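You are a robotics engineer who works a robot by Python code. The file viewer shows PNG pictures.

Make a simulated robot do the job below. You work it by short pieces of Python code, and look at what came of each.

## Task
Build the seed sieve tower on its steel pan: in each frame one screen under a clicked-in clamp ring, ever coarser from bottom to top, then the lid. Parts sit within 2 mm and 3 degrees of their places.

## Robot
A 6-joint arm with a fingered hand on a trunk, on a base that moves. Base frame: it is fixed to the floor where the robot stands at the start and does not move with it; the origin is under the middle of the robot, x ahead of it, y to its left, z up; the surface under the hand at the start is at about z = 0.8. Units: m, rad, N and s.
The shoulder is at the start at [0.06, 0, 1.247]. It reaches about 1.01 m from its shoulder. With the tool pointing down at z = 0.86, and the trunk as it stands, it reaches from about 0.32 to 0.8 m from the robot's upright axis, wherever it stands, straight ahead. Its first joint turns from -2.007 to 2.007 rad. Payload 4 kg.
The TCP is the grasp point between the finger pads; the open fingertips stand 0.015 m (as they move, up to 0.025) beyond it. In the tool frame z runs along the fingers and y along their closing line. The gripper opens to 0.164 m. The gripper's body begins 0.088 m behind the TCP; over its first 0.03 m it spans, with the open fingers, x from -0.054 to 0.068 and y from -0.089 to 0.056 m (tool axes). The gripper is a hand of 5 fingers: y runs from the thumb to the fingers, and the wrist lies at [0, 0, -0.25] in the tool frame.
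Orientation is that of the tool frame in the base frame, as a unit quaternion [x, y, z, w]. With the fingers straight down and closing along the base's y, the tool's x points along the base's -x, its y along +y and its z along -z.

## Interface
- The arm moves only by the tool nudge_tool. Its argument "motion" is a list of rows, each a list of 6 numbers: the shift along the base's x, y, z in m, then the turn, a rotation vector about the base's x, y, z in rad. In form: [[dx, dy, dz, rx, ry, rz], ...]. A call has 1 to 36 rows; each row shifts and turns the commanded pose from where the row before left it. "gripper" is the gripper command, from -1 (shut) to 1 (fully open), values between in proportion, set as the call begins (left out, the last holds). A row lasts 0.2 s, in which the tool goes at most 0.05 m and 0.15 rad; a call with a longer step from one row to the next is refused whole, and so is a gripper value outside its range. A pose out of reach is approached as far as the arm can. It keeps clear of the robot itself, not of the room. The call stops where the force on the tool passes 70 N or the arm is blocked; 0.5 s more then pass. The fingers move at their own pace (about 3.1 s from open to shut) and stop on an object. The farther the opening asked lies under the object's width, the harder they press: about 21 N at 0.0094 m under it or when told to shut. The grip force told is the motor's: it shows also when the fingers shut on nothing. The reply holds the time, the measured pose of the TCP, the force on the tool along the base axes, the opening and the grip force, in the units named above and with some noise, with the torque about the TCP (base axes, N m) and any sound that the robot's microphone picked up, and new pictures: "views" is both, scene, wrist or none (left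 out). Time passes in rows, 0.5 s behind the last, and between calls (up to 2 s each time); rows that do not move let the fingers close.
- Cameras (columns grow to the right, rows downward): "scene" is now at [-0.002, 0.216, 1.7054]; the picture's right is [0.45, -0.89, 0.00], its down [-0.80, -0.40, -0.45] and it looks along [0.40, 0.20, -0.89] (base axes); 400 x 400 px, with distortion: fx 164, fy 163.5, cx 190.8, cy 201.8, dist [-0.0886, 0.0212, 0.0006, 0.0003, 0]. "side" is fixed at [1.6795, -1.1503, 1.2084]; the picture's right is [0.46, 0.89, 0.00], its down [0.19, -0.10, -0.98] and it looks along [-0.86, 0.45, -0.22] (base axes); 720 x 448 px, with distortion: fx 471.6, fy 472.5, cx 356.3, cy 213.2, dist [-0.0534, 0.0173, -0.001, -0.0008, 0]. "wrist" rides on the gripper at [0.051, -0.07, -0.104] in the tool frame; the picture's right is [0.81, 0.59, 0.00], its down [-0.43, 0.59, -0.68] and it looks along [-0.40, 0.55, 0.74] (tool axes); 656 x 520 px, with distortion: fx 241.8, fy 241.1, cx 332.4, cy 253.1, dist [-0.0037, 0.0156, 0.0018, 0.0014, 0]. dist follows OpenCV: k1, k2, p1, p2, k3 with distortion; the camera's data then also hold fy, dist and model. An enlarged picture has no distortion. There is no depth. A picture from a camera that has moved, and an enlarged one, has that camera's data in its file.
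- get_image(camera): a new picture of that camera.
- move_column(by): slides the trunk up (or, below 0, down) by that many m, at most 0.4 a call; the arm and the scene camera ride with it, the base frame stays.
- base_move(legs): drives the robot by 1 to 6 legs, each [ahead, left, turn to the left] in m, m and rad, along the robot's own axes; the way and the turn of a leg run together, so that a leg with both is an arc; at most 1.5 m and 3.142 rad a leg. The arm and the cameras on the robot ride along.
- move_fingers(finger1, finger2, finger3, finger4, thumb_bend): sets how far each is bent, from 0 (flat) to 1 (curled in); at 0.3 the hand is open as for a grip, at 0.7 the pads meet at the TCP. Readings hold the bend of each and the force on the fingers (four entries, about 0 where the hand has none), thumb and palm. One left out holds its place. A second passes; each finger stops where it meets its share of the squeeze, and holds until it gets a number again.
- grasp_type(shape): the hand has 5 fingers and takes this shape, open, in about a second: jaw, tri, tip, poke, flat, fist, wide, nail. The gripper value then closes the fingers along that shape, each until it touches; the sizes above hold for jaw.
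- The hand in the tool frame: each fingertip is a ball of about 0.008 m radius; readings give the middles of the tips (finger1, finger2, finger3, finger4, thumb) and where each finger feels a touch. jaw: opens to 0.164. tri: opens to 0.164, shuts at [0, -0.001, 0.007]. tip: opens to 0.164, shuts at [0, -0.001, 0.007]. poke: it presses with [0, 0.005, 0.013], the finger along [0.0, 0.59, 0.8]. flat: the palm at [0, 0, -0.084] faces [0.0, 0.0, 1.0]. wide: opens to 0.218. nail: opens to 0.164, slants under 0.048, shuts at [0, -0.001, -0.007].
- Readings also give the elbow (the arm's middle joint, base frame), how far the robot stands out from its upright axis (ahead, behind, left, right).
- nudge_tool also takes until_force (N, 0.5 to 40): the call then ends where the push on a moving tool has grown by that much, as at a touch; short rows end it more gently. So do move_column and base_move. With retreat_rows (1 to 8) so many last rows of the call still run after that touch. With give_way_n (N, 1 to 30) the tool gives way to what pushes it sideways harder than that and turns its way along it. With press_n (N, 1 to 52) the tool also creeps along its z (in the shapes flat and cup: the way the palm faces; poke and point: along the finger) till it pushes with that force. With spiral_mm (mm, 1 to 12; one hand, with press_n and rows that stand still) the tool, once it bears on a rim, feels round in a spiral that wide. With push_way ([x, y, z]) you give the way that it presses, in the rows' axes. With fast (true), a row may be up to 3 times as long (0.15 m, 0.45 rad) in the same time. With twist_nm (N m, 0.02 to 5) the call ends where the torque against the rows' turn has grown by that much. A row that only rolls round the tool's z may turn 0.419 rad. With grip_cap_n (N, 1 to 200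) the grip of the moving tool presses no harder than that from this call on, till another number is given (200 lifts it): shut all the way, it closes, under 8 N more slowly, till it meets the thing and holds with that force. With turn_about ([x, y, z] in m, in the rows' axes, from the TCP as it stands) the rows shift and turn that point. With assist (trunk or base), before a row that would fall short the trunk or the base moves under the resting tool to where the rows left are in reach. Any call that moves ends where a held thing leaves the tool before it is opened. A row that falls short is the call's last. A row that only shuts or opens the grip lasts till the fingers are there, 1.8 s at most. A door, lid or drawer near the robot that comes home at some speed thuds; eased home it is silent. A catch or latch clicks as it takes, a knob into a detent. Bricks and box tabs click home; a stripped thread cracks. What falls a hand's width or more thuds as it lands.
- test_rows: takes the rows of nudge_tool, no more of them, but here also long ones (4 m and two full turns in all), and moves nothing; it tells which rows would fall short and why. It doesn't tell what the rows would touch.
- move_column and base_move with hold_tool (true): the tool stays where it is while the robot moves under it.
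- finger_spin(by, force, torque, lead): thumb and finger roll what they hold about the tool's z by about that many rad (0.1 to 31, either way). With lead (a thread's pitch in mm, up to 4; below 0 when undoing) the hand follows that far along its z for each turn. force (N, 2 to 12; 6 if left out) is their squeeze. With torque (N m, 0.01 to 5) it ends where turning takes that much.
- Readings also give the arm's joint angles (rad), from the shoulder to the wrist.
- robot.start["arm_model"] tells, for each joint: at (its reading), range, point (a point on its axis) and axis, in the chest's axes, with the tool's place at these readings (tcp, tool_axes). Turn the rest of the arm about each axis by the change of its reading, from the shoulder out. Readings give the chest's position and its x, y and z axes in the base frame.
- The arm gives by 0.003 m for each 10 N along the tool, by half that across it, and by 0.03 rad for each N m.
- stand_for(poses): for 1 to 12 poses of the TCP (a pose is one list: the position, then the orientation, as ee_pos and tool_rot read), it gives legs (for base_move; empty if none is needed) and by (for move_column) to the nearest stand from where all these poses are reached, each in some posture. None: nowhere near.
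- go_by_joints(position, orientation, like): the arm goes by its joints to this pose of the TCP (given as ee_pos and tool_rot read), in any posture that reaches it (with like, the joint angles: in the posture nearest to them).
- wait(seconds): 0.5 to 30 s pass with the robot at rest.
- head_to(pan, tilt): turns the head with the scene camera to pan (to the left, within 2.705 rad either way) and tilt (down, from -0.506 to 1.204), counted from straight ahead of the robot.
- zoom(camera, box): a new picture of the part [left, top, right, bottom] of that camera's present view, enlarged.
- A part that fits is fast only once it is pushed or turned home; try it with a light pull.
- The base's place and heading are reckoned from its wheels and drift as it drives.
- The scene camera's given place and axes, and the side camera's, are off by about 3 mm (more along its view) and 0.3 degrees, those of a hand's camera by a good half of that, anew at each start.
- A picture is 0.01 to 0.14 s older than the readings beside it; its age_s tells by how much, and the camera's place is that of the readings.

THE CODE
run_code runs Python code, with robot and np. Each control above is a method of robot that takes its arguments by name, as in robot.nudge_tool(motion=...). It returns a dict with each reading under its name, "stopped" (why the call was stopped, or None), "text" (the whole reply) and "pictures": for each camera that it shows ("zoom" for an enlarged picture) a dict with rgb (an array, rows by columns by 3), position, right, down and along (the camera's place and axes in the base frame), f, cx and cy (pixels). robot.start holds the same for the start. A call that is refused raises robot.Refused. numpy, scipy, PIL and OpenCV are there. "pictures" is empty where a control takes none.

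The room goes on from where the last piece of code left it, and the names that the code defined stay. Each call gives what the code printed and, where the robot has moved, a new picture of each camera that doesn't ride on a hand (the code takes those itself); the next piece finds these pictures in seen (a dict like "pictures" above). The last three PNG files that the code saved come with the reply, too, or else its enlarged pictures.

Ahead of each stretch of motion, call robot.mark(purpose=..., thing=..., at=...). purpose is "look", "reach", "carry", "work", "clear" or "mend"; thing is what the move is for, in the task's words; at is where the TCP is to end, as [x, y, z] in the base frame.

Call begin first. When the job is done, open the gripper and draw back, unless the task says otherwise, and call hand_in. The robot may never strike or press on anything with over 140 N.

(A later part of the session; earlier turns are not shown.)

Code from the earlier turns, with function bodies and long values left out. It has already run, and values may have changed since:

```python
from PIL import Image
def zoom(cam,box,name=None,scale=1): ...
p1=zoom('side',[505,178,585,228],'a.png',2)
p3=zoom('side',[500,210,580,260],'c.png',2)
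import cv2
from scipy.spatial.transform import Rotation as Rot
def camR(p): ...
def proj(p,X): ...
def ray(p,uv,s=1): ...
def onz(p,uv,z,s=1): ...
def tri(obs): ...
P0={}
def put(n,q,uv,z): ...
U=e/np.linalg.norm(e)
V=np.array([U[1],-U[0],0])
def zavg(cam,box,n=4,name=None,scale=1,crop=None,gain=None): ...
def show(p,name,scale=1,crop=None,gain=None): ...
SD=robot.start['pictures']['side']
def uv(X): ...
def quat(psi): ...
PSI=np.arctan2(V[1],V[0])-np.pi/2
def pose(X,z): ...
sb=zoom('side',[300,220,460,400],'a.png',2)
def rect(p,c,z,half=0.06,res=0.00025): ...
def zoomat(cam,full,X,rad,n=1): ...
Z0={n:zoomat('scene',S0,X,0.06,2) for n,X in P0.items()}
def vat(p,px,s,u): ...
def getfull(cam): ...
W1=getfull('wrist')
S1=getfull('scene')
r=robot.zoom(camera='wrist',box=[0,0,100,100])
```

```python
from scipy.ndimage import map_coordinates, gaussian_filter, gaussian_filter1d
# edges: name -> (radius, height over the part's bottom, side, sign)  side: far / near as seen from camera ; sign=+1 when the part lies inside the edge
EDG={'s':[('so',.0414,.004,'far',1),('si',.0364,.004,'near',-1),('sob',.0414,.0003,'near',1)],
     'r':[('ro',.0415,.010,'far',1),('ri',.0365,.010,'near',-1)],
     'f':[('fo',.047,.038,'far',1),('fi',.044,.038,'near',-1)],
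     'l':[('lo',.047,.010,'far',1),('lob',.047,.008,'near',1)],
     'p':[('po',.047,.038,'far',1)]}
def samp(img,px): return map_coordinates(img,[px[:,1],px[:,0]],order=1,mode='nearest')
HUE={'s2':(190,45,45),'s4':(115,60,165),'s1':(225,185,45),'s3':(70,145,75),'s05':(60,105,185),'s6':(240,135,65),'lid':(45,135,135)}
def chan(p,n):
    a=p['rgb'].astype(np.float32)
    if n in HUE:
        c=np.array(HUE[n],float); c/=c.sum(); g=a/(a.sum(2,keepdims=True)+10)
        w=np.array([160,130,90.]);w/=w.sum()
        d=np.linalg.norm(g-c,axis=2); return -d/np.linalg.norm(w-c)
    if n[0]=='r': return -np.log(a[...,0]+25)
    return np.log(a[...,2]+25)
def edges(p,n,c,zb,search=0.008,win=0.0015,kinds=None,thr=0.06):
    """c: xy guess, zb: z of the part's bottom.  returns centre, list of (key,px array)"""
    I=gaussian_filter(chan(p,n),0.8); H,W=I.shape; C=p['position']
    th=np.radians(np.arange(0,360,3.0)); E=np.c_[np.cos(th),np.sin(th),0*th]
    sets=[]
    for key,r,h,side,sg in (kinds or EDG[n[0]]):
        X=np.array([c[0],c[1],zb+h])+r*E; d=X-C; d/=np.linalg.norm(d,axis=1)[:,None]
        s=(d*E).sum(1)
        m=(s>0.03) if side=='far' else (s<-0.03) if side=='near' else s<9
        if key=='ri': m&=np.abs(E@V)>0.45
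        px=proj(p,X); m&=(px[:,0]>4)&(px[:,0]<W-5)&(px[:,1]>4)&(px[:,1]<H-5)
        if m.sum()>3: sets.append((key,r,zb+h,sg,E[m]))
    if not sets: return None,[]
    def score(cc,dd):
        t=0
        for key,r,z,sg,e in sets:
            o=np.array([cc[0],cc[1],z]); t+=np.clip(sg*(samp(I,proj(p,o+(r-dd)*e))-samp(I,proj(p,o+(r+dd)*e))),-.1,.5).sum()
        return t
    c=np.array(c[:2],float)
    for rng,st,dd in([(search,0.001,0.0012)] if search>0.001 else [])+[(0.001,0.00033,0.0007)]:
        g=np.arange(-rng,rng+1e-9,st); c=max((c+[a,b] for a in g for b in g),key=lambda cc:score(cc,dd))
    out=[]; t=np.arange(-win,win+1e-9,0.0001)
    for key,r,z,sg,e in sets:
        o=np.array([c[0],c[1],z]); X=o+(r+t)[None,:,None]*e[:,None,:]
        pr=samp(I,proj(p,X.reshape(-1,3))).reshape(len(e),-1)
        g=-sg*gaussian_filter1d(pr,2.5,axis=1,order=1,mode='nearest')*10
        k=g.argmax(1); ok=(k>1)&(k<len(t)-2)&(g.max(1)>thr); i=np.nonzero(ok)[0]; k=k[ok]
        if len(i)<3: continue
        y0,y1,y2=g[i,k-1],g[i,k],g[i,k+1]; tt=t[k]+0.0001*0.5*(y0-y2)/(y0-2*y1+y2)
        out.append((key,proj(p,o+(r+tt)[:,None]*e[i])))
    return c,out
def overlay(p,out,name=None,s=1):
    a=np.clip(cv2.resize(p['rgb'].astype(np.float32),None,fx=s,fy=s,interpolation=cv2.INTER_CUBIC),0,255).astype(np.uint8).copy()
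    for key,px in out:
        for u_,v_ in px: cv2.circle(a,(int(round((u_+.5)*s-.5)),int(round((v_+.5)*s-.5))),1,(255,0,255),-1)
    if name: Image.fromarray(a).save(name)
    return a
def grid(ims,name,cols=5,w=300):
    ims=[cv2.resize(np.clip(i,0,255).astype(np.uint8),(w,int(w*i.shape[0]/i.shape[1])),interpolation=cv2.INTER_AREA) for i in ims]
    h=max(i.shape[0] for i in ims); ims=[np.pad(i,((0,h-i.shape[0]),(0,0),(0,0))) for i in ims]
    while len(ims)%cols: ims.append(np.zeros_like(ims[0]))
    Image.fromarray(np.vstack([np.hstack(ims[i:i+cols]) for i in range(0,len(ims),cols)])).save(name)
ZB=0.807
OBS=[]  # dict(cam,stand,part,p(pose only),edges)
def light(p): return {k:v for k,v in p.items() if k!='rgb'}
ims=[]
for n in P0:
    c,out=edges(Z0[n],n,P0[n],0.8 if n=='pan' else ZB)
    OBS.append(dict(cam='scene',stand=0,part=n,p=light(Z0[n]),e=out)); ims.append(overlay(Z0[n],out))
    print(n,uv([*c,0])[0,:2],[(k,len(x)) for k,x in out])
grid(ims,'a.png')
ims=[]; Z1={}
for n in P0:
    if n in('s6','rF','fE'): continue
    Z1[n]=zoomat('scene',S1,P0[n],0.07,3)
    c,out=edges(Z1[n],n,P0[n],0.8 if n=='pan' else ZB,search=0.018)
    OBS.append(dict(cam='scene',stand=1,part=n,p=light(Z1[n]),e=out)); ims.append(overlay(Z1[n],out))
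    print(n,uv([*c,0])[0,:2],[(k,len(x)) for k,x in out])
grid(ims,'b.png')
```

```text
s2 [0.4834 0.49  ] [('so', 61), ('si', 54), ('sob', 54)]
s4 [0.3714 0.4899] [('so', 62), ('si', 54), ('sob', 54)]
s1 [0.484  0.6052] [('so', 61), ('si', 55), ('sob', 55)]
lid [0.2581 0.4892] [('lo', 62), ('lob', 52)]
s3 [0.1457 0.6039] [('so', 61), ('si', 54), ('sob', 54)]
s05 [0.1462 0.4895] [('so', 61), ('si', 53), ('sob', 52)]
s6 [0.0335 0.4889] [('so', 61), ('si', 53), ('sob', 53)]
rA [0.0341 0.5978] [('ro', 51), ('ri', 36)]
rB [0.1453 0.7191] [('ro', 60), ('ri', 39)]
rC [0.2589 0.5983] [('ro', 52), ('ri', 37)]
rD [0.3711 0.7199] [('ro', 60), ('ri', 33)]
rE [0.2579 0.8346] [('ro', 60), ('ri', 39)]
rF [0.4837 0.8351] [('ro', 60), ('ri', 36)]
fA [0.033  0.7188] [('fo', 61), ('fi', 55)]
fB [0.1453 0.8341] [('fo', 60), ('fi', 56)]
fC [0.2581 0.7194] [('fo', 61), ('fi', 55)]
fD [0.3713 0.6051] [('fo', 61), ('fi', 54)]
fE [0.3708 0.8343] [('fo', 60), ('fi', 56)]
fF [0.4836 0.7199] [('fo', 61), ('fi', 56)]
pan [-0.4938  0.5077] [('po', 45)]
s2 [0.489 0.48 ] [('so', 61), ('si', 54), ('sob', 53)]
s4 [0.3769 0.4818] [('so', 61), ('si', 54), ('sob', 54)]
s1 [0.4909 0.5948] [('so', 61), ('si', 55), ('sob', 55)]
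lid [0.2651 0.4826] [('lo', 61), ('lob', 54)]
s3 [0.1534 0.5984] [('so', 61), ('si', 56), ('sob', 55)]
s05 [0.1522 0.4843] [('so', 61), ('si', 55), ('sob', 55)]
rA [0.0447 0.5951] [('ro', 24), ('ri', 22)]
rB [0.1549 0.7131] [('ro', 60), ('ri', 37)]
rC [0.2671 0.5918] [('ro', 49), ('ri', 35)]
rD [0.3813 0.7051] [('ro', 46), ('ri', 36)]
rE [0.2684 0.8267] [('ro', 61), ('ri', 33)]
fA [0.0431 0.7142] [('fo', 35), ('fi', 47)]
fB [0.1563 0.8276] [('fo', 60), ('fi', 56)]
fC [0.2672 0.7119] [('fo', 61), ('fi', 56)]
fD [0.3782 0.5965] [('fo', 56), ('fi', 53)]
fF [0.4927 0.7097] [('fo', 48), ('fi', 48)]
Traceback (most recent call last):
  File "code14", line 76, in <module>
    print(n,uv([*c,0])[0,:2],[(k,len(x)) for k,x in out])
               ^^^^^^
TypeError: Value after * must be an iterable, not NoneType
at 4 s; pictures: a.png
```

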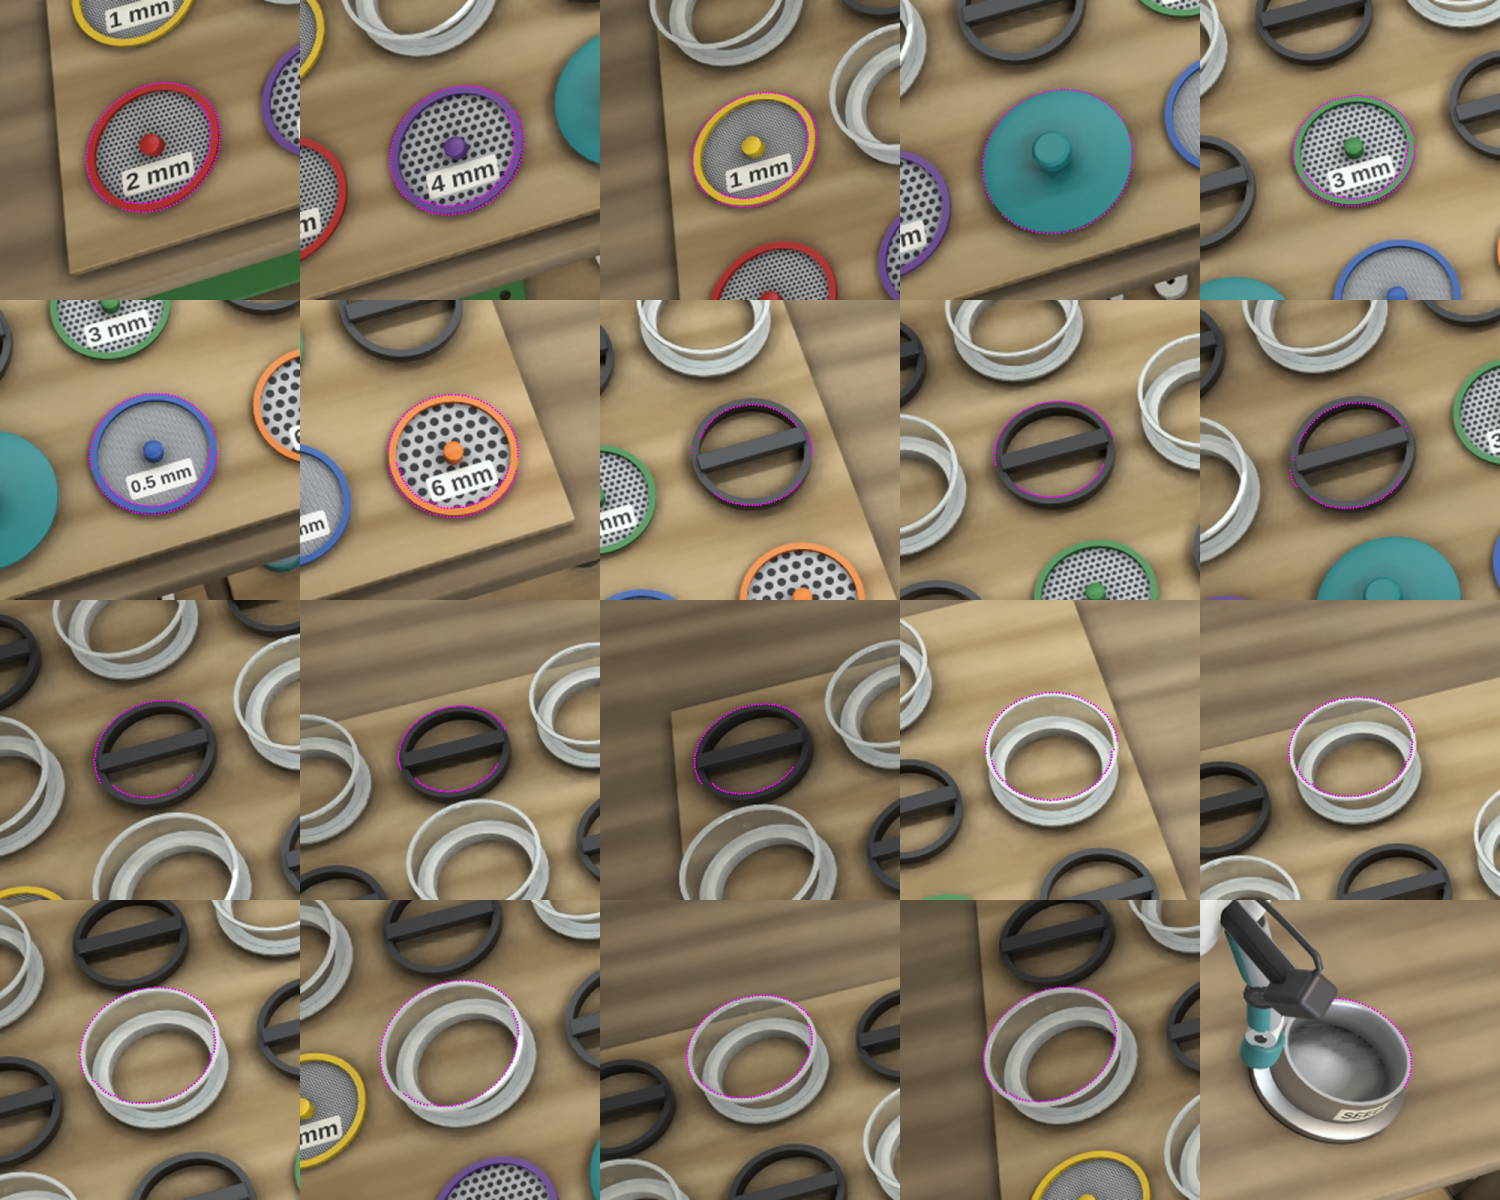

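```python
def chan(p,n):
    a=p['rgb'].astype(np.float32)
    if n in HUE:
        c=np.array(HUE[n],float); c/=c.sum(); g=a/(a.sum(2,keepdims=True)+10)
        w=np.array([160,130,90.]);w/=w.sum()
        d=np.linalg.norm(g-c,axis=2); return -d/np.linalg.norm(w-c)
    if n[0]=='r': return -(a[...,0]-a[...,2])/50
    return np.log(a[...,2]+25)
EDG['r']=[('ro',.0415,.010,'far',1),('ri',.0365,.010,'near',-1),('rib',.0365,.0,'far',-1)]
_e=edges
def edges2(p,n,c,zb,**k):
    c,out=_e(p,n,c,zb,**k)
    if n[0]=='r' and c is not None:
        o2=[]
        for key,px in out:
            if key=='rib':
                X=onz(p,px,zb); px=px[np.abs((X[:,:2]-c)@V[:2])>0.024]
            if len(px)>2:o2.append((key,px))
        out=o2
    return c,out
OBS=[]; ims=[]
G0={}
for n in P0:
    c,out=edges2(Z0[n],n,P0[n],0.8 if n=='pan' else ZB); G0[n]=c
    OBS.append(dict(cam='scene',stand=0,part=n,p=light(Z0[n]),e=out))
    if n[0]=='r': ims.append(overlay(Z0[n],out)); print(n,uv([*c,0])[0,:2],[(k,len(x)) for k,x in out])
for n in Z1:
    if n=='pan': continue
    c,out=edges2(Z1[n],n,G0[n]+(0.008*U-0.007*V)[:2],ZB,search=0.006)
    if n not in('rA','fA'): OBS.append(dict(cam='scene',stand=1,part=n,p=light(Z1[n]),e=out))
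    ims.append(overlay(Z1[n],out))
    if n[0]=='r': print(n,uv([*c,0])[0,:2],[(k,len(x)) for k,x in out])
grid(ims,'a.png',6,250)
ims=[]; ZW={}
for n in('s1','s2','s4','fD','fF','rE'):
    ZW[n]=zoomat('wrist',W1,[*G0[n],0.82],0.065,2)
    c,out=edges2(ZW[n],n,G0[n]+(0.004*U-0.004*V)[:2],ZB,search=0.012); print(n,uv([*c,0])[0,:2],[(k,len(x)) for k,x in out])
    OBS.append(dict(cam='wrist',stand=1,part=n,p=light(ZW[n]),e=out)); ims.append(overlay(ZW[n],out))
grid(ims,'b.png',3,500)
```

```text
rA [0.0333 0.6034] [('ro', 61), ('ri', 42), ('rib', 33)]
rB [0.1456 0.7189] [('ro', 60), ('ri', 42), ('rib', 33)]
rC [0.2583 0.6042] [('ro', 61), ('ri', 42), ('rib', 32)]
rD [0.3709 0.7196] [('ro', 60), ('ri', 42), ('rib', 31)]
rE [0.2581 0.8343] [('ro', 60), ('ri', 42), ('rib', 32)]
rF [0.4837 0.8346] [('ro', 60), ('ri', 40), ('rib', 30)]
rA [0.0422 0.5997] [('ro', 26), ('ri', 22), ('rib', 26)]
rB [0.1552 0.7131] [('ro', 60), ('ri', 40), ('rib', 33)]
rC [0.2658 0.5972] [('ro', 61), ('ri', 41), ('rib', 33)]
rD [0.3795 0.7109] [('ro', 49), ('ri', 42), ('rib', 33)]
rE [0.2685 0.8264] [('ro', 60), ('ri', 42), ('rib', 32)]
s1 [0.4881 0.5859] [('so', 69), ('si', 46), ('sob', 44)]
s2 [0.4863 0.4714] [('so', 75), ('si', 36), ('sob', 33)]
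s4 [0.3745 0.4734] [('so', 33)]
fD [0.3753 0.5877] [('fo', 58), ('fi', 41)]
fF [0.4893 0.7003] [('fo', 55), ('fi', 50)]
rE [0.2664 0.8173] [('ro', 63), ('ri', 41), ('rib', 33)]
at 4 s; pictures: a.png, b.png
```

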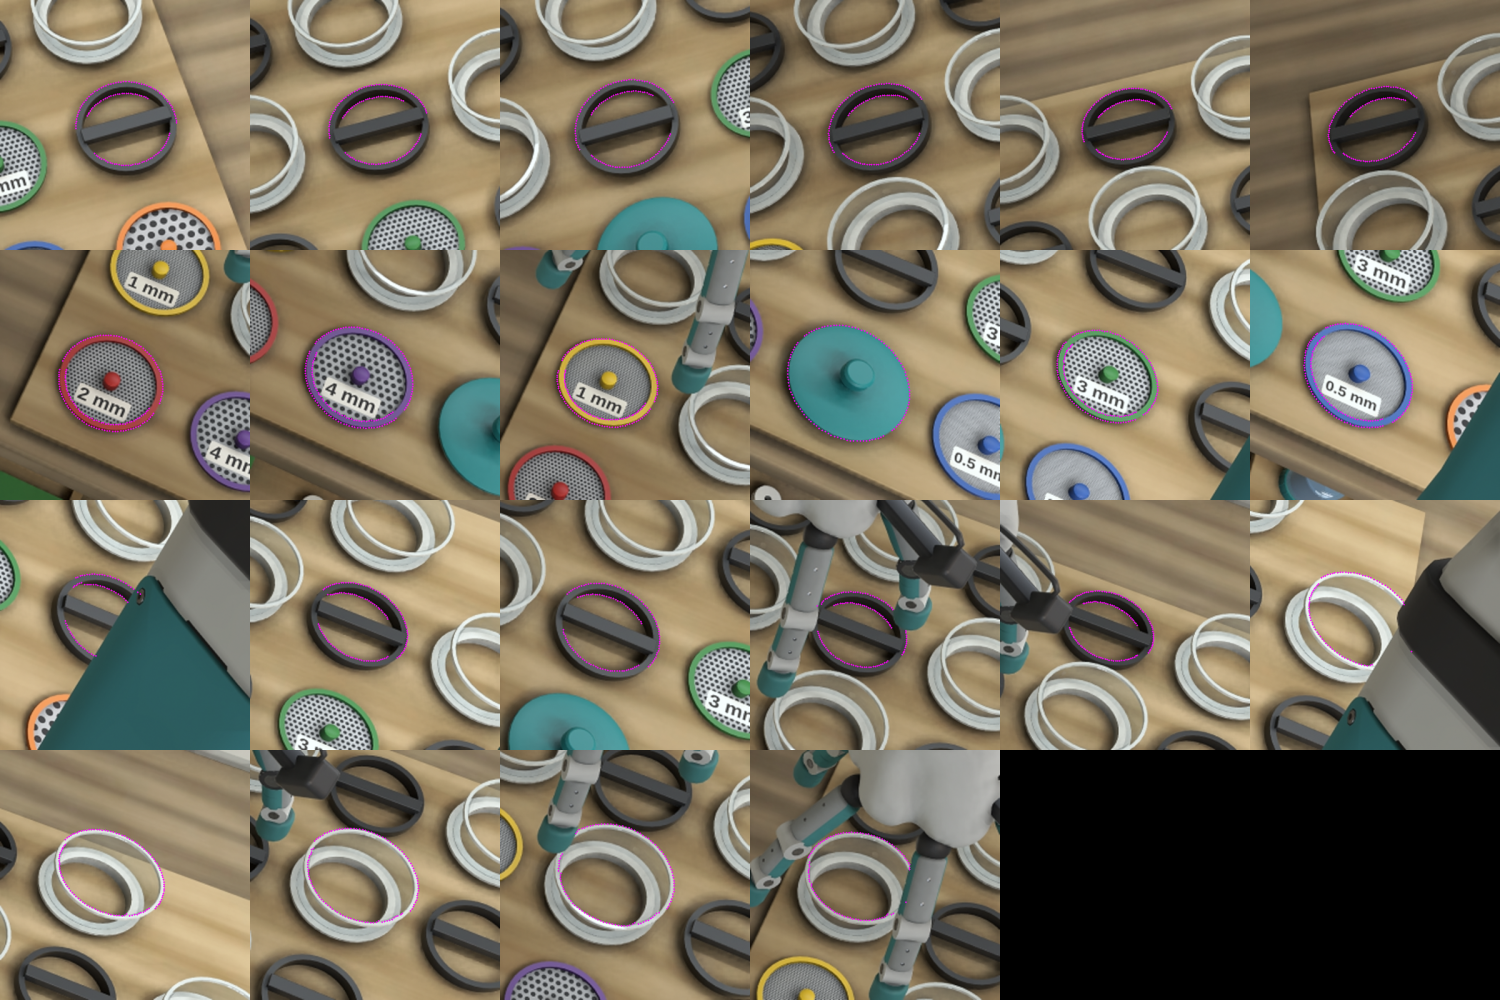

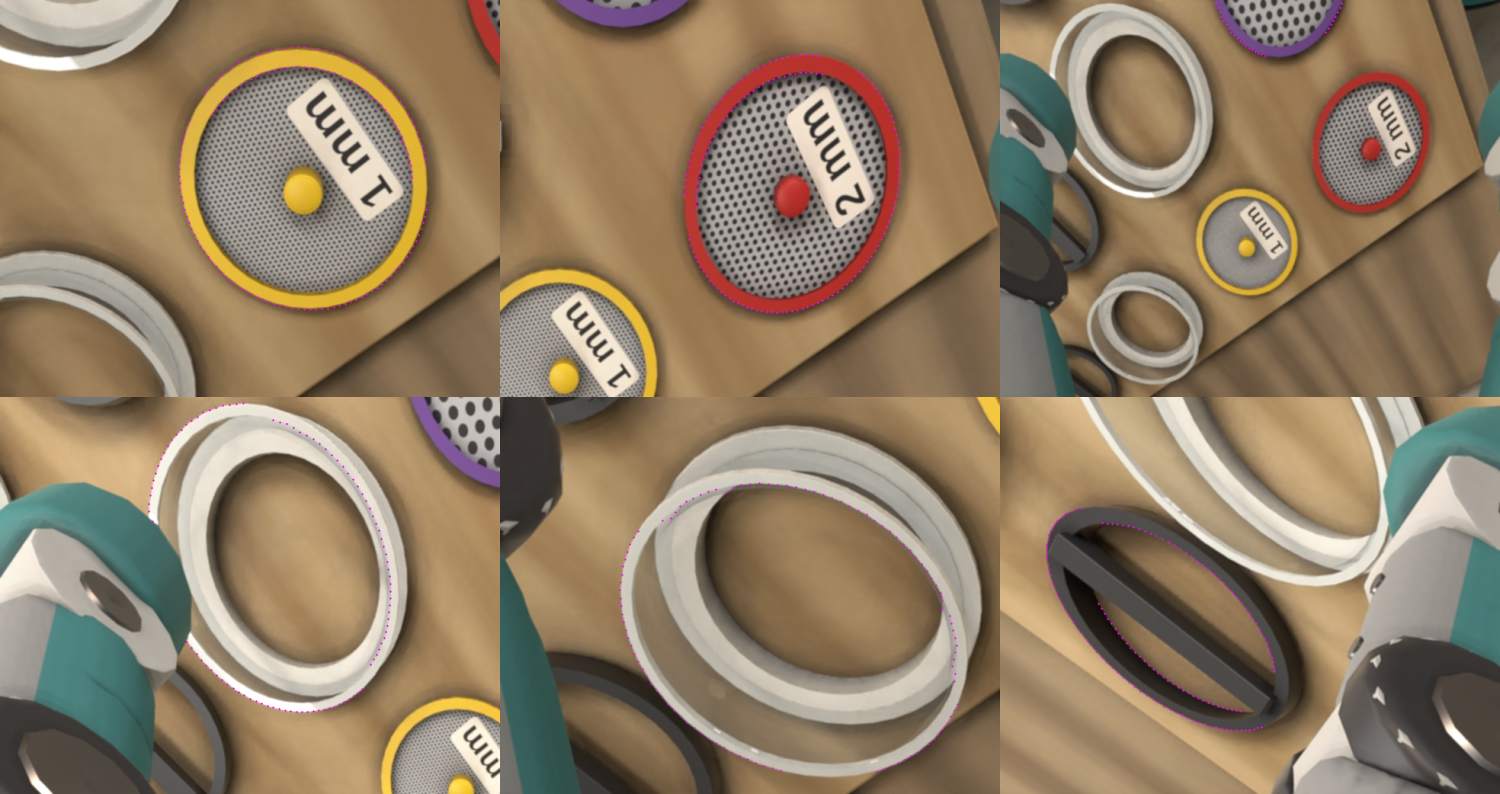

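```python
GI={'s6':(0,0),'s05':(1,0),'lid':(2,0),'s4':(3,0),'s2':(4,0),'rA':(0,1),'s3':(1,1),'rC':(2,1),'fD':(3,1),'s1':(4,1),'fA':(0,2),'rB':(1,2),'fC':(2,2),'rD':(3,2),'fF':(4,2),'fB':(1,3),'rE':(2,3),'fE':(3,3),'rF':(4,3)}
EK={k:(r,h) for L in EDG.values() for k,r,h,_,_ in L}
def fixcam(p,m):
    R=camR(p); R2=Rot.from_rotvec(m[3:]).as_matrix()@R
    q=dict(p); q['position']=p['position']+R.T@m[:3]; q['right'],q['down'],q['along']=R2; return q
def R2(a): return np.array([[np.cos(a),-np.sin(a)],[np.sin(a),np.cos(a)]])
class BA:
    def __init__(s):
        s.v={}; s.sig={}; s.mu={}
    def add(s,k,mu,sig):
        if k not in s.v: s.mu[k]=np.atleast_1d(np.array(mu,float)); s.v[k]=s.mu[k].copy(); s.sig[k]=np.ones_like(s.mu[k])*sig
    def place(s,n,stand,v=None):
        v=v or s.v
        if n=='pan': w=v['pan']
        else:
            g=v['grid']; i,j=GI[n]; w=R2(g[2])@(U[:2]*(i-2)*g[3]+V[:2]*(j-1.5)*g[4])+g[:2]+v['d'+n]
        t=v['st%d'%stand]; o=np.array([0.3,0.6])
        return R2(t[2])@(w-o)+o+t[:2]
    def zb(s,n,stand,v=None):
        v=v or s.v
        c=s.place(n,stand,v); t=v['tilt%d'%stand]
        return (v['zpan'][0] if n=='pan' else v['zb'][0])+t[0]*(c[0]-.3)+t[1]*(c[1]-.6)+t[2]
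    def res1(s,o,v,i):
        p=fixcam(o['p'],v['m_'+o['cam']]+v['j%s'%o.get('shot',(o['cam'],o['stand']),).__repr__()]); c=s.place(o['part'],o['stand'],v); zb=s.zb(o['part'],o['stand'],v); out=[]
        for key,px in o['e']:
            r,h=EK[key]; px=px[::2]
            X=onz(p,px,zb+h+(v['hf'][0] if key in('fo','fi') else 0)); out.append((np.hypot(*(X[:,:2]-c).T)-r-v['r_'+key+o['cam']][0])/(0.0006 if o['cam']=='scene' else 0.0004))
        return np.concatenate(out) if out else np.zeros(0)
    def solve(s,obs):
        for o in obs:
            s.add('j%s'%o.get('shot',(o['cam'],o['stand'])).__repr__(),np.zeros(6),np.array([.0003]*3+[.0006]*3))
            for key,px in o['e']: s.add('r_'+key+o['cam'],0,0.0004)
        keys=list(s.v); idx=np.cumsum([0]+[len(s.v[k]) for k in keys])
        sig=np.concatenate([s.sig[k] for k in keys]); mu=np.concatenate([s.mu[k] for k in keys])
        un=lambda x:{k:(mu+x*sig)[idx[i]:idx[i+1]] for i,k in enumerate(keys)}
        x=(np.concatenate([s.v[k] for k in keys])-mu)/sig
        for it in range(6):
            H=np.eye(len(x)); b=-x.copy(); v0=un(x); allr=[]
            for i,o in enumerate(obs):
                r0=s.res1(o,v0,i); allr.append(r0)
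                if len(r0)==0: continue
                ks=['m_'+o['cam'],'j%s'%o.get('shot',(o['cam'],o['stand'])).__repr__(),'st%d'%o['stand'],'tilt%d'%o['stand'],'hf']+(['pan','zpan'] if o['part']=='pan' else ['grid','zb','d'+o['part']])+['r_'+k+o['cam'] for k,_ in o['e']]
                cols=[];J=[]
                for k in ks:
                    ki=keys.index(k)
                    for a in range(len(v0[k])):
                        v=dict(v0); v[k]=v0[k].copy(); v[k][a]+=1e-6; cols.append(idx[ki]+a); J.append((s.res1(o,v,i)-r0)/1e-6*sig[idx[ki]+a])
                J=np.array(J).T; w=1/(1+(r0/(8 if it<1 else 2 if it<3 else 0.8))**2)
                H[np.ix_(cols,cols)]+=J.T@(J*w[:,None]); b[cols]-=J.T@(w*r0)
            x=x+np.linalg.solve(H,b)
        s.v=un(x); sd=np.sqrt(np.diag(np.linalg.inv(H)))*sig; s.sd={k:sd[idx[i]:idx[i+1]] for i,k in enumerate(keys)}
        s.rms=[np.median(np.abs(r)) if len(r) else 0 for r in allr]
ba=BA()
ba.add('grid',[*(0.2581*U+0.6618*V)[:2],0,.1125,.115],np.array([.02,.02,.02,.003,.003])); ba.add('zb',.807,.005); ba.add('zpan',.80,.003); ba.add('pan',G0['pan'],.02); ba.add('hf',0,.0007)
for n in GI: ba.add('d'+n,[0,0],.0003)
ba.add('st0',[0,0,0],1e-5); ba.add('st1',[0,0,0],np.array([.02,.02,.03]))
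for k in(0,1): ba.add('tilt%d'%k,[0,0,0],np.array([.0007,.0007,.0002]))
ba.add('m_scene',np.zeros(6),np.array([.003,.003,.005]+[.005]*3)); ba.add('m_wrist',np.zeros(6),np.array([.0017,.0017,.003]+[.003]*3))
import time; t0=time.time(); ba.solve(OBS); print(time.time()-t0)
def rep():
    for k in ba.v:
        if k[0] not in 'dj': print(k,ba.v[k],'+-',ba.sd[k])
    print(np.round(ba.rms,2))
rep()
for n in('s05','fE','rF'): print(n,ba.place(n,1),uv([*ba.place(n,1),ba.zb(n,1)]))
```

```text
4.937076091766357
grid [ 0.2857  0.6397 -0.002   0.1115  0.1134] +- [0.0022 0.0021 0.0026 0.0002 0.0003]
zb [0.8098] +- [0.0022]
zpan [0.7998] +- [0.0029]
pan [ 0.6999 -0.0002] +- [0.0033 0.0026]
hf [-0.0001] +- [0.0002]
st0 [-0. -0. -0.] +- [0. 0. 0.]
st1 [-0.0086  0.0014  0.0145] +- [0.0021 0.0019 0.001 ]
tilt0 [ 0.0003  0.0001 -0.    ] +- [0.0006 0.0006 0.0002]
tilt1 [-0.0001 -0.0002  0.    ] +- [0.0006 0.0006 0.0002]
m_scene [-0.001   0.0042  0.0029  0.0029 -0.002   0.0011] +- [0.0018 0.0017 0.0026 0.001  0.0013 0.0023]
m_wrist [-0.0008  0.0011  0.0003 -0.0009 -0.0001 -0.0009] +- [0.0015 0.0015 0.0023 0.0015 0.0018 0.0019]
r_soscene [0.0001] +- [0.0001]
r_siscene [0.0002] +- [0.0001]
r_sobscene [-0.0003] +- [0.0001]
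r_loscene [-0.0005] +- [0.0001]
r_lobscene [-0.] +- [0.0002]
r_roscene [0.0001] +- [0.0001]
r_riscene [0.] +- [0.0001]
r_ribscene [-0.0005] +- [0.0001]
r_foscene [0.0001] +- [0.0001]
r_fiscene [-0.0001] +- [0.0001]
r_poscene [-0.] +- [0.0003]
r_sowrist [0.0002] +- [0.0001]
r_siwrist [0.0002] +- [0.0001]
r_sobwrist [0.] +- [0.0001]
r_fowrist [0.0001] +- [0.0001]
r_fiwrist [0.] +- [0.0001]
r_rowrist [0.0002] +- [0.0002]
r_riwrist [-0.0003] +- [0.0002]
r_ribwrist [-0.0002] +- [0.0002]
[0.23 0.16 0.42 0.18 0.25 0.17 0.32 0.1  0.15 0.11 0.09 0.12 0.07 0.14 0.13 0.1  0.17 0.15 0.14 0.07 0.14 0.19 0.34 0.23 0.28 0.24 0.22 0.11 0.15 0.22 0.17
 0.2  0.35 0.19 0.27 0.27 0.29 0.23 0.19 0.15]
s05 [0.2352 0.4419] [[0.1517 0.477  0.8098]]
fE [0.3178 0.8398] [[0.3787 0.8142 0.8097]]
rF [0.2389 0.9186] [[0.4902 0.8128 0.8097]]
at 4 s; pictures: none, as the robot has not moved
```

```python
STAND=1
LAST={}
def log(r,full=False):
    LAST.update(r)
    if full: print(r['text'])
    else:
        known=('t:','ee_pos','force:','ft_torque','grip_width','grip_force','finger forces')
        skip=('tool_rot','shape','bend','fingertips','joint angles','elbow','trunk travel','robot x','stands out','chest','head pan')
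        print(' | '.join(l for l in r['text'].split('\n') if not l.startswith(skip)))
    return r
def gval(w): return float(np.clip(2*w/0.164-1,-1,1))
def path(p0,pts,rot=None,vmax=0.045,acc=0.012,rmax=0.14,blend=0.03,rot_span=(0,1)):
    """rows along a polyline with rounded corners and an eased speed"""
    P=[np.array(p0,float)]+[np.array(p,float) for p in pts]
    dense=[P[0]]
    for i in range(1,len(P)):
        if i<len(P)-1:
            a=P[i]-P[i-1]; b=P[i+1]-P[i]; la,lb=np.linalg.norm(a),np.linalg.norm(b)
            d=min(blend,la*(0.5 if i>1 else 0.999),lb*(0.5 if i<len(P)-2 else 0.999))
            A=P[i]-a/la*d; B=P[i]+b/lb*d
            for t in np.linspace(0,1,12): dense.append((1-t)**2*A+2*t*(1-t)*P[i]+t*t*B)
        else: dense.append(P[i])
    dense=np.array(dense); s=np.r_[0,np.cumsum(np.linalg.norm(np.diff(dense,axis=0),axis=1))]; L=s[-1]
    rot=np.zeros(3) if rot is None else np.array(rot,float); ang=np.linalg.norm(rot)
    for n in range(1,37):
        k=np.arange(n); v=np.minimum(vmax,acc*np.minimum(k+1,n-k))
        if v.sum()>=L and ang*v.max()/v.sum()/(rot_span[1]-rot_span[0])<=rmax: break
    fr=np.r_[0,np.cumsum(v)/v.sum()]
    Q=np.array([np.interp(fr*L,s,dense[:,j]) for j in range(3)]).T
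    rf=np.clip((fr-rot_span[0])/(rot_span[1]-rot_span[0]),0,1)
    return [[float(a) for a in np.r_[Q[i+1]-Q[i],rot*(rf[i+1]-rf[i])]] for i in range(n)]
def rot_to(psi): return (Rot.from_quat(quat(psi))*Rot.from_quat(LAST['tool_rot']).inv()).as_rotvec()
log(robot.grasp_type(shape='tri'),True)
PS1=PSI+ba.v['grid'][2]+ba.v['st1'][2]
CMD=np.array(LAST['ee_pos'])
tgt=np.r_[ba.place('s05',1),0.865]
rows=path(CMD,[tgt+[0,0,0.04],tgt],rot_to(PS1))
print(len(rows),robot.test_rows(motion=rows)['text'])
log(robot.nudge_tool(motion=rows,gripper=gval(0.034)),True); CMD=tgt.copy(); print(CMD,quat(PS1))
W=getfull('wrist'); show(W,'a.png',1.6)
S=getfull('scene')
p=zoomat('scene',S,tgt+[0,0,.03],0.14); show(p,'b.png',2.2)
p=zoomat('side',SD,tgt+[0,0,.02],0.14); show(p,'c.png',2)
```

```text
t: 5.3
ee_pos: [0.0586, 0.7239, 1.0702]
tool_rot: [-0.383, 0.924, -0.001, -0.001]
force: [-0.1, 0.0, 0.1]
ft_torque: [0.0, 0.0, -0.01]
grip_width: 0.164
grip_force: 0.1
shape: tri
bend: [0.0, 0.3, 0.3, 0.0, 0.23]
finger forces: [0.0, 0.0, 0.0, 0.0, 0.0, 0.0]
fingertips: [[0.1113, -0.0362, -0.0099], [0.0534, 0.0738, 0.007], [-0.0527, 0.0735, 0.0067], [-0.1129, -0.0354, -0.0096], [0.0, -0.0901, 0.0068]]
joint angles: [-0.414, 0.328, 0.0, 1.991, 0.0, 0.824, -1.157]
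elbow: [-0.0599, 0.4232, 1.5678]
trunk travel left (down, up): [-0.775, 0.215]
robot x, y, heading: [-0.1553, 0.2421, 0.781]
stands out: [0.619, 0.335, 0.321, 0.319]
chest position: [-0.1559, 0.2405, 1.2467]
chest axes: [[0.7077, 0.7065, -0.0012], [-0.7065, 0.7077, -0.0015], [-0.0003, 0.0019, 1.0]]
head pan, tilt: [0.463, 1.107]
15 every row is in reach
fingertips at the last pose, as now bent (base frame): [[0.13, 0.494, 0.876], [0.249, 0.529, 0.859], [0.324, 0.454, 0.859], [0.289, 0.335, 0.876], [0.171, 0.377, 0.859]]
t: 9.4
ee_pos: [0.235, 0.4396, 0.8675]
tool_rot: [0.384, 0.924, -0.001, 0.0]
force: [-1.0, -0.2, 0.6]
ft_torque: [0.03, 0.0, 0.01]
grip_width: 0.0328
grip_force: 0.0
shape: tri
bend: [0.0, 0.62, 0.62, 0.0, 0.62]
finger forces: [0.1, 0.1, 0.1, 0.0, 0.0, 0.0]
fingertips: [[0.1105, -0.0367, -0.0094], [0.0147, 0.02, 0.0075], [-0.0138, 0.0199, 0.0077], [-0.1107, -0.0357, -0.0087], [0.0001, -0.0242, 0.0063]]
joint angles: [0.36, 0.665, 0.0, 2.236, 0.003, 0.243, -0.361]
elbow: [0.1105, 0.3859, 1.5031]
joints allow a turn about the tool's z of: [3.316, -2.618]
trunk travel left (down, up): [-0.775, 0.215]
robot x, y, heading: [-0.1553, 0.2421, 0.781]
stands out: [0.479, 0.335, 0.321, 0.319]
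chest position: [-0.1549, 0.2405, 1.2463]
chest axes: [[0.7077, 0.7065, -0.0013], [-0.7065, 0.7077, -0.0003], [0.0007, 0.0011, 1.0]]
head pan, tilt: [0.463, 1.107]
[0.2352 0.4419 0.865 ] [0.3823 0.924  0.     0.    ]
at 9 s; pictures: scene, side, a.png, b.png, c.png
```

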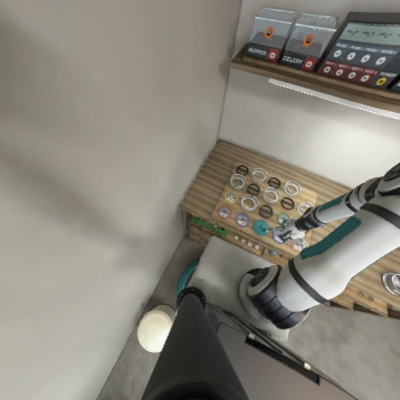

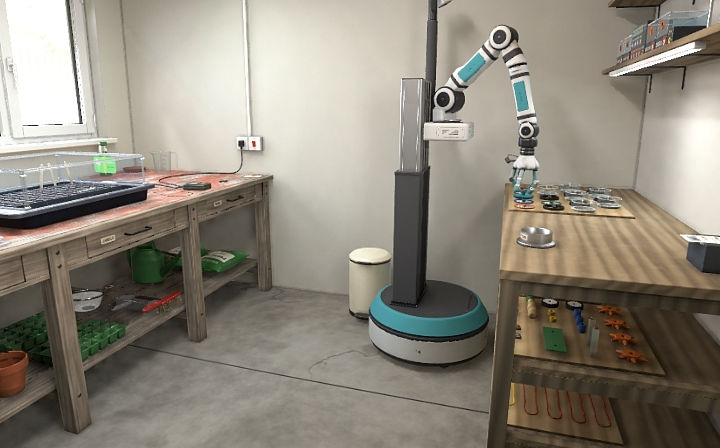

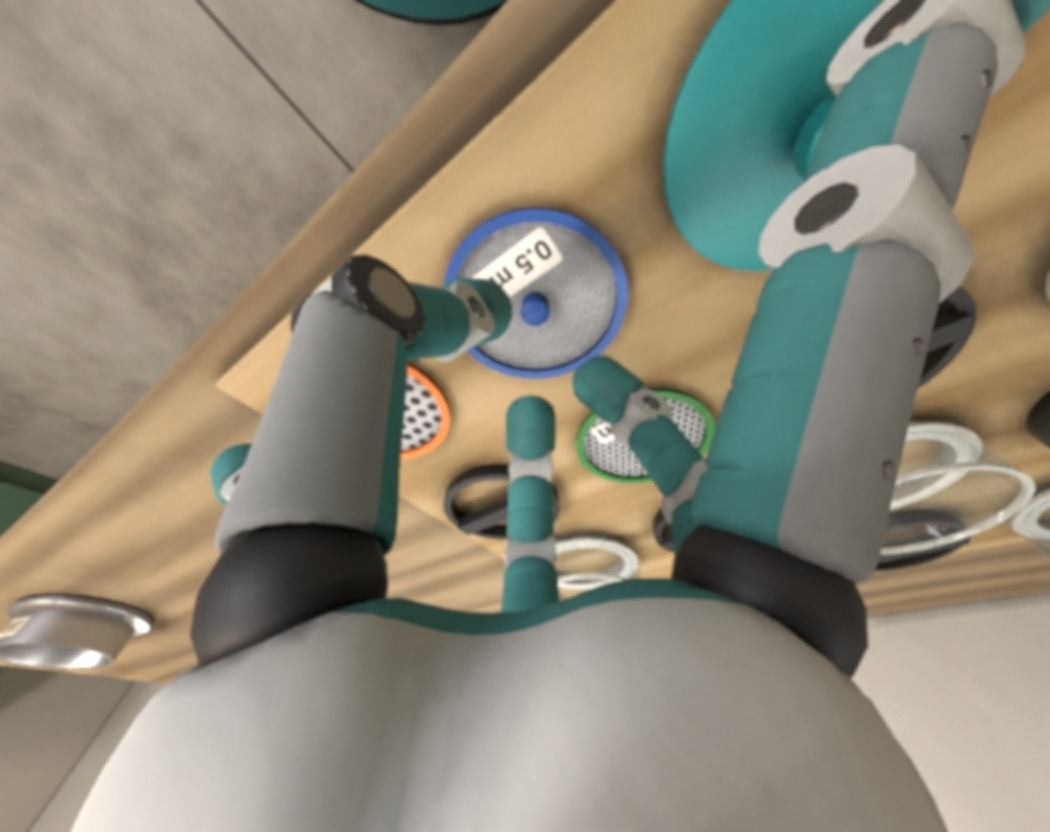

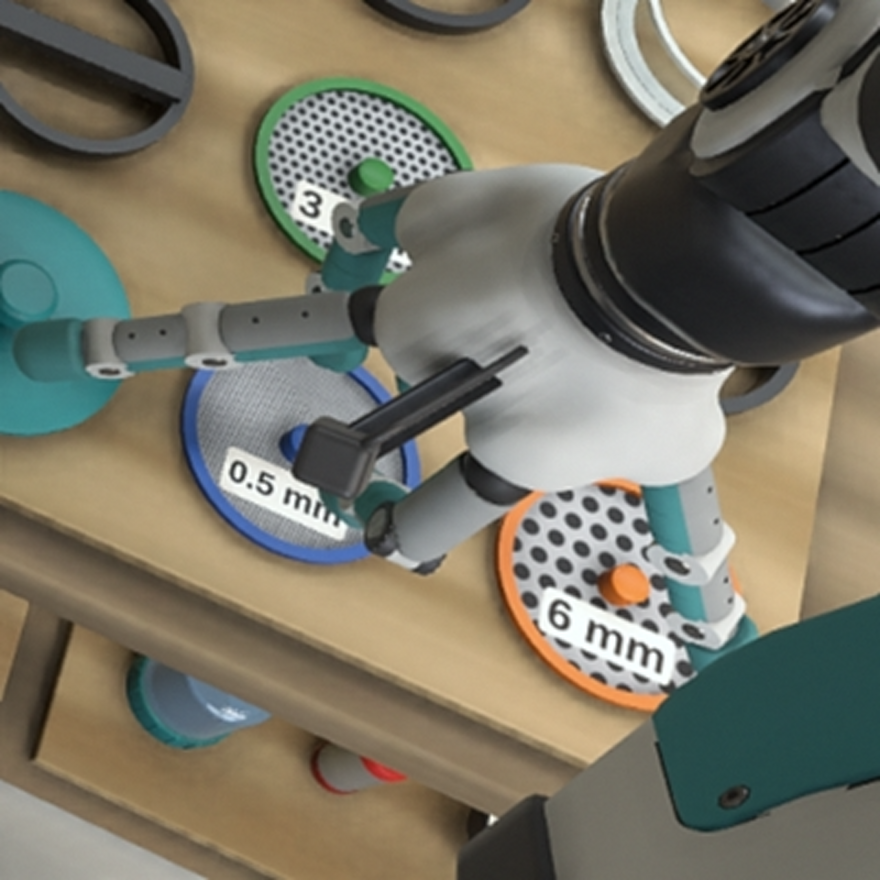

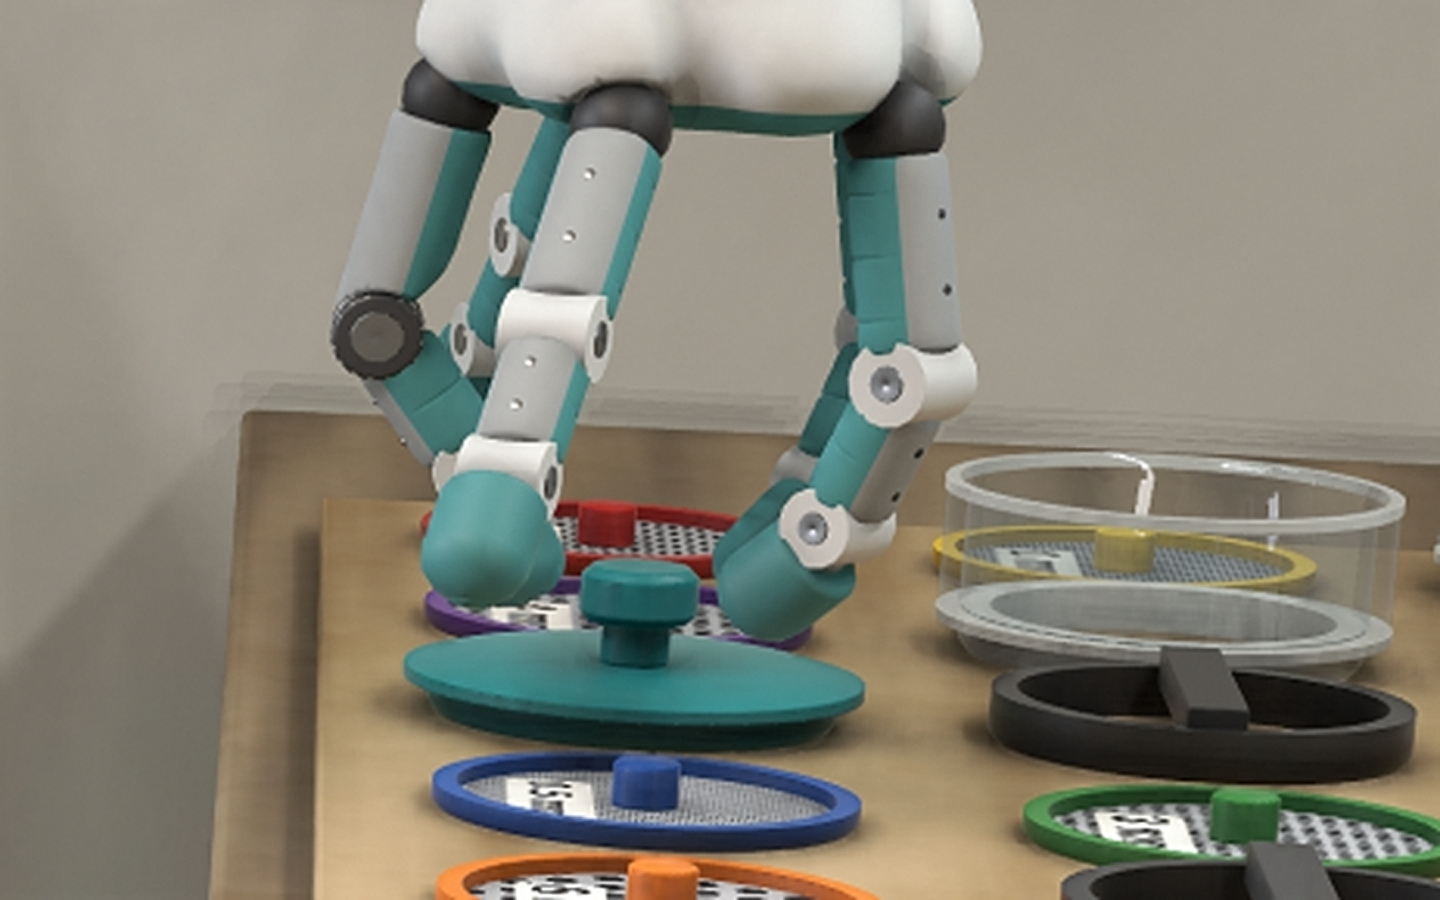

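```python
CAMT=np.array([0.051,-0.07,-0.104])
w0=robot.start['pictures']['wrist']; Rt0=Rot.from_quat(robot.start['tool_rot']).as_matrix()
a=np.radians(36); rt=np.array([np.cos(a),np.sin(a),0]); print(camR(w0)@Rt0, Rt0.T@(w0['position']-robot.start['ee_pos']))
tl=np.arcsin(0.6778); rad=np.array([-np.sin(a),np.cos(a),0]); al=rad*np.sin(tl)+np.array([0,0,np.cos(tl)]); RCT=np.array([rt,np.cross(al,rt),al]); print(RCT)
SHOT=[10]
def fixed(p,cam='wrist'): return fixcam(p,ba.v['m_'+cam])
def observe(full,cam,names,name='a.png',n=2,search=0.005,add=True):
    ims=[]; SHOT[0]+=1; res={}
    for nm in names:
        c0=ba.place(nm,STAND); zb=ba.zb(nm,STAND)
        z=zoomat(cam,full,[*c0,zb+(0.025 if nm[0] in 'fp' else 0.005)],0.06 if nm[0] in 'fp' else 0.05,n)
        c,out=edges2(fixed(z,cam),nm,c0,zb,search=search)
        if c is None: continue
        # keep only points that are not on the hand
        if add: OBS.append(dict(cam=cam,stand=STAND,part=nm,p=light(z),e=out,shot=SHOT[0]))
        ims.append(overlay(z,out)); res[nm]=c
        print(nm,'off u,v mm',np.round(1000*np.array([(c-c0)@U[:2],(c-c0)@V[:2]]),1),[(k,len(x)) for k,x in out])
    if name: grid(ims,name,min(3,len(ims)),500)
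    return res
W=getfull('wrist')
observe(W,'wrist',['s05','s3','s6','rA','lid'])
ba.solve(OBS); rep()
print(ba.place('s05',1),ba.zb('s05',1))
z=zavg('wrist',[270,150,434,280],3); zf=fixed(z)
Rt=camR(z).T@RCT; T=z['position']-Rt@CAMT; print('TCP from cam',T,Rot.from_matrix(Rt).as_quat())
def ballout(p,c,r=0.008):
    d=c-p['position']; d/=np.linalg.norm(d); e1=np.cross(d,[0,0,1.]); e1/=np.linalg.norm(e1); e2=np.cross(d,e1); t=np.linspace(0,2*np.pi,40)
    return proj(p,c+r*(np.outer(np.cos(t),e1)+np.outer(np.sin(t),e2)))
overlay(z,[('',ballout(zf,T+Rt@np.array(f))) for f in LAST['fingertips']],'b.png',2)
```

```text
[[ 0.809   0.5878 -0.0005]
 [-0.4322  0.5943 -0.6782]
 [-0.3983  0.5489  0.7349]] [ 0.0512 -0.0695 -0.1041]
[[ 0.809   0.5878  0.    ]
 [-0.4322  0.5948 -0.6778]
 [-0.3984  0.5484  0.7352]]
s05 off u,v mm [-1.4 -2.4] [('so', 59), ('si', 41), ('sob', 38)]
s3 off u,v mm [-1.2 -2.6] [('so', 54), ('si', 33), ('sob', 35)]
s6 off u,v mm [-0.5 -2.4] [('so', 22), ('si', 23), ('sob', 24)]
rA off u,v mm [ 0.4 -3.3] [('ro', 48), ('ri', 28), ('rib', 5)]
lid off u,v mm [-1.2 -2.1] [('lo', 24), ('lob', 27)]
grid [ 0.2843  0.6415 -0.0022  0.1118  0.1138] +- [0.0016 0.0013 0.0026 0.0002 0.0002]
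zb [0.8089] +- [0.0019]
zpan [0.7999] +- [0.0029]
pan [ 0.699  -0.0003] +- [0.003  0.0017]
hf [0.] +- [0.0002]
st0 [-0. -0. -0.] +- [0. 0. 0.]
st1 [-0.0076 -0.001   0.0145] +- [0.0014 0.0013 0.0009]
tilt0 [ 0.0003  0.0002 -0.    ] +- [0.0006 0.0006 0.0002]
tilt1 [-0.0003  0.0001  0.    ] +- [0.0005 0.0005 0.0002]
m_scene [-0.0027  0.0052  0.0005  0.0027 -0.0022  0.0009] +- [0.0009 0.0013 0.0019 0.0009 0.0012 0.0022]
m_wrist [ 0.0005  0.0008 -0.0002  0.      0.0005 -0.0008] +- [0.0005 0.0012 0.0014 0.0009 0.0017 0.0019]
r_soscene [0.0002] +- [0.0001]
r_siscene [0.0003] +- [0.0001]
r_sobscene [-0.0002] +- [0.0001]
r_loscene [-0.0004] +- [0.0001]
r_lobscene [0.0001] +- [0.0001]
r_roscene [0.0003] +- [0.0001]
r_riscene [0.0001] +- [0.0001]
r_ribscene [-0.0004] +- [0.0001]
r_foscene [0.0002] +- [0.0001]
r_fiscene [0.] +- [0.0001]
r_poscene [0.] +- [0.0003]
r_sowrist [0.0003] +- [0.0001]
r_siwrist [0.0003] +- [0.0001]
r_sobwrist [-0.0001] +- [0.0001]
r_fowrist [0.0002] +- [0.0001]
r_fiwrist [0.0002] +- [0.0001]
r_rowrist [0.0003] +- [0.0001]
r_riwrist [-0.0001] +- [0.0001]
r_ribwrist [-0.0002] +- [0.0002]
r_lowrist [-0.] +- [0.0002]
r_lobwrist [-0.] +- [0.0002]
[0.22 0.15 0.43 0.23 0.31 0.19 0.34 0.08 0.15 0.11 0.09 0.13 0.06 0.14 0.13 0.11 0.16 0.14 0.16 0.09 0.12 0.2  0.34 0.18 0.31 0.19 0.22 0.11 0.15 0.21 0.17
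 0.2  0.33 0.19 0.48 0.21 0.37 0.22 0.16 0.15 0.28 0.35 0.23 0.16 0.31]
[0.2346 0.4407] 0.8089156175524229
TCP from cam [0.235  0.4386 0.8672] [ 0.3842  0.9233 -0.0003 -0.0016]
at 9 s; pictures: a.png, b.png
```

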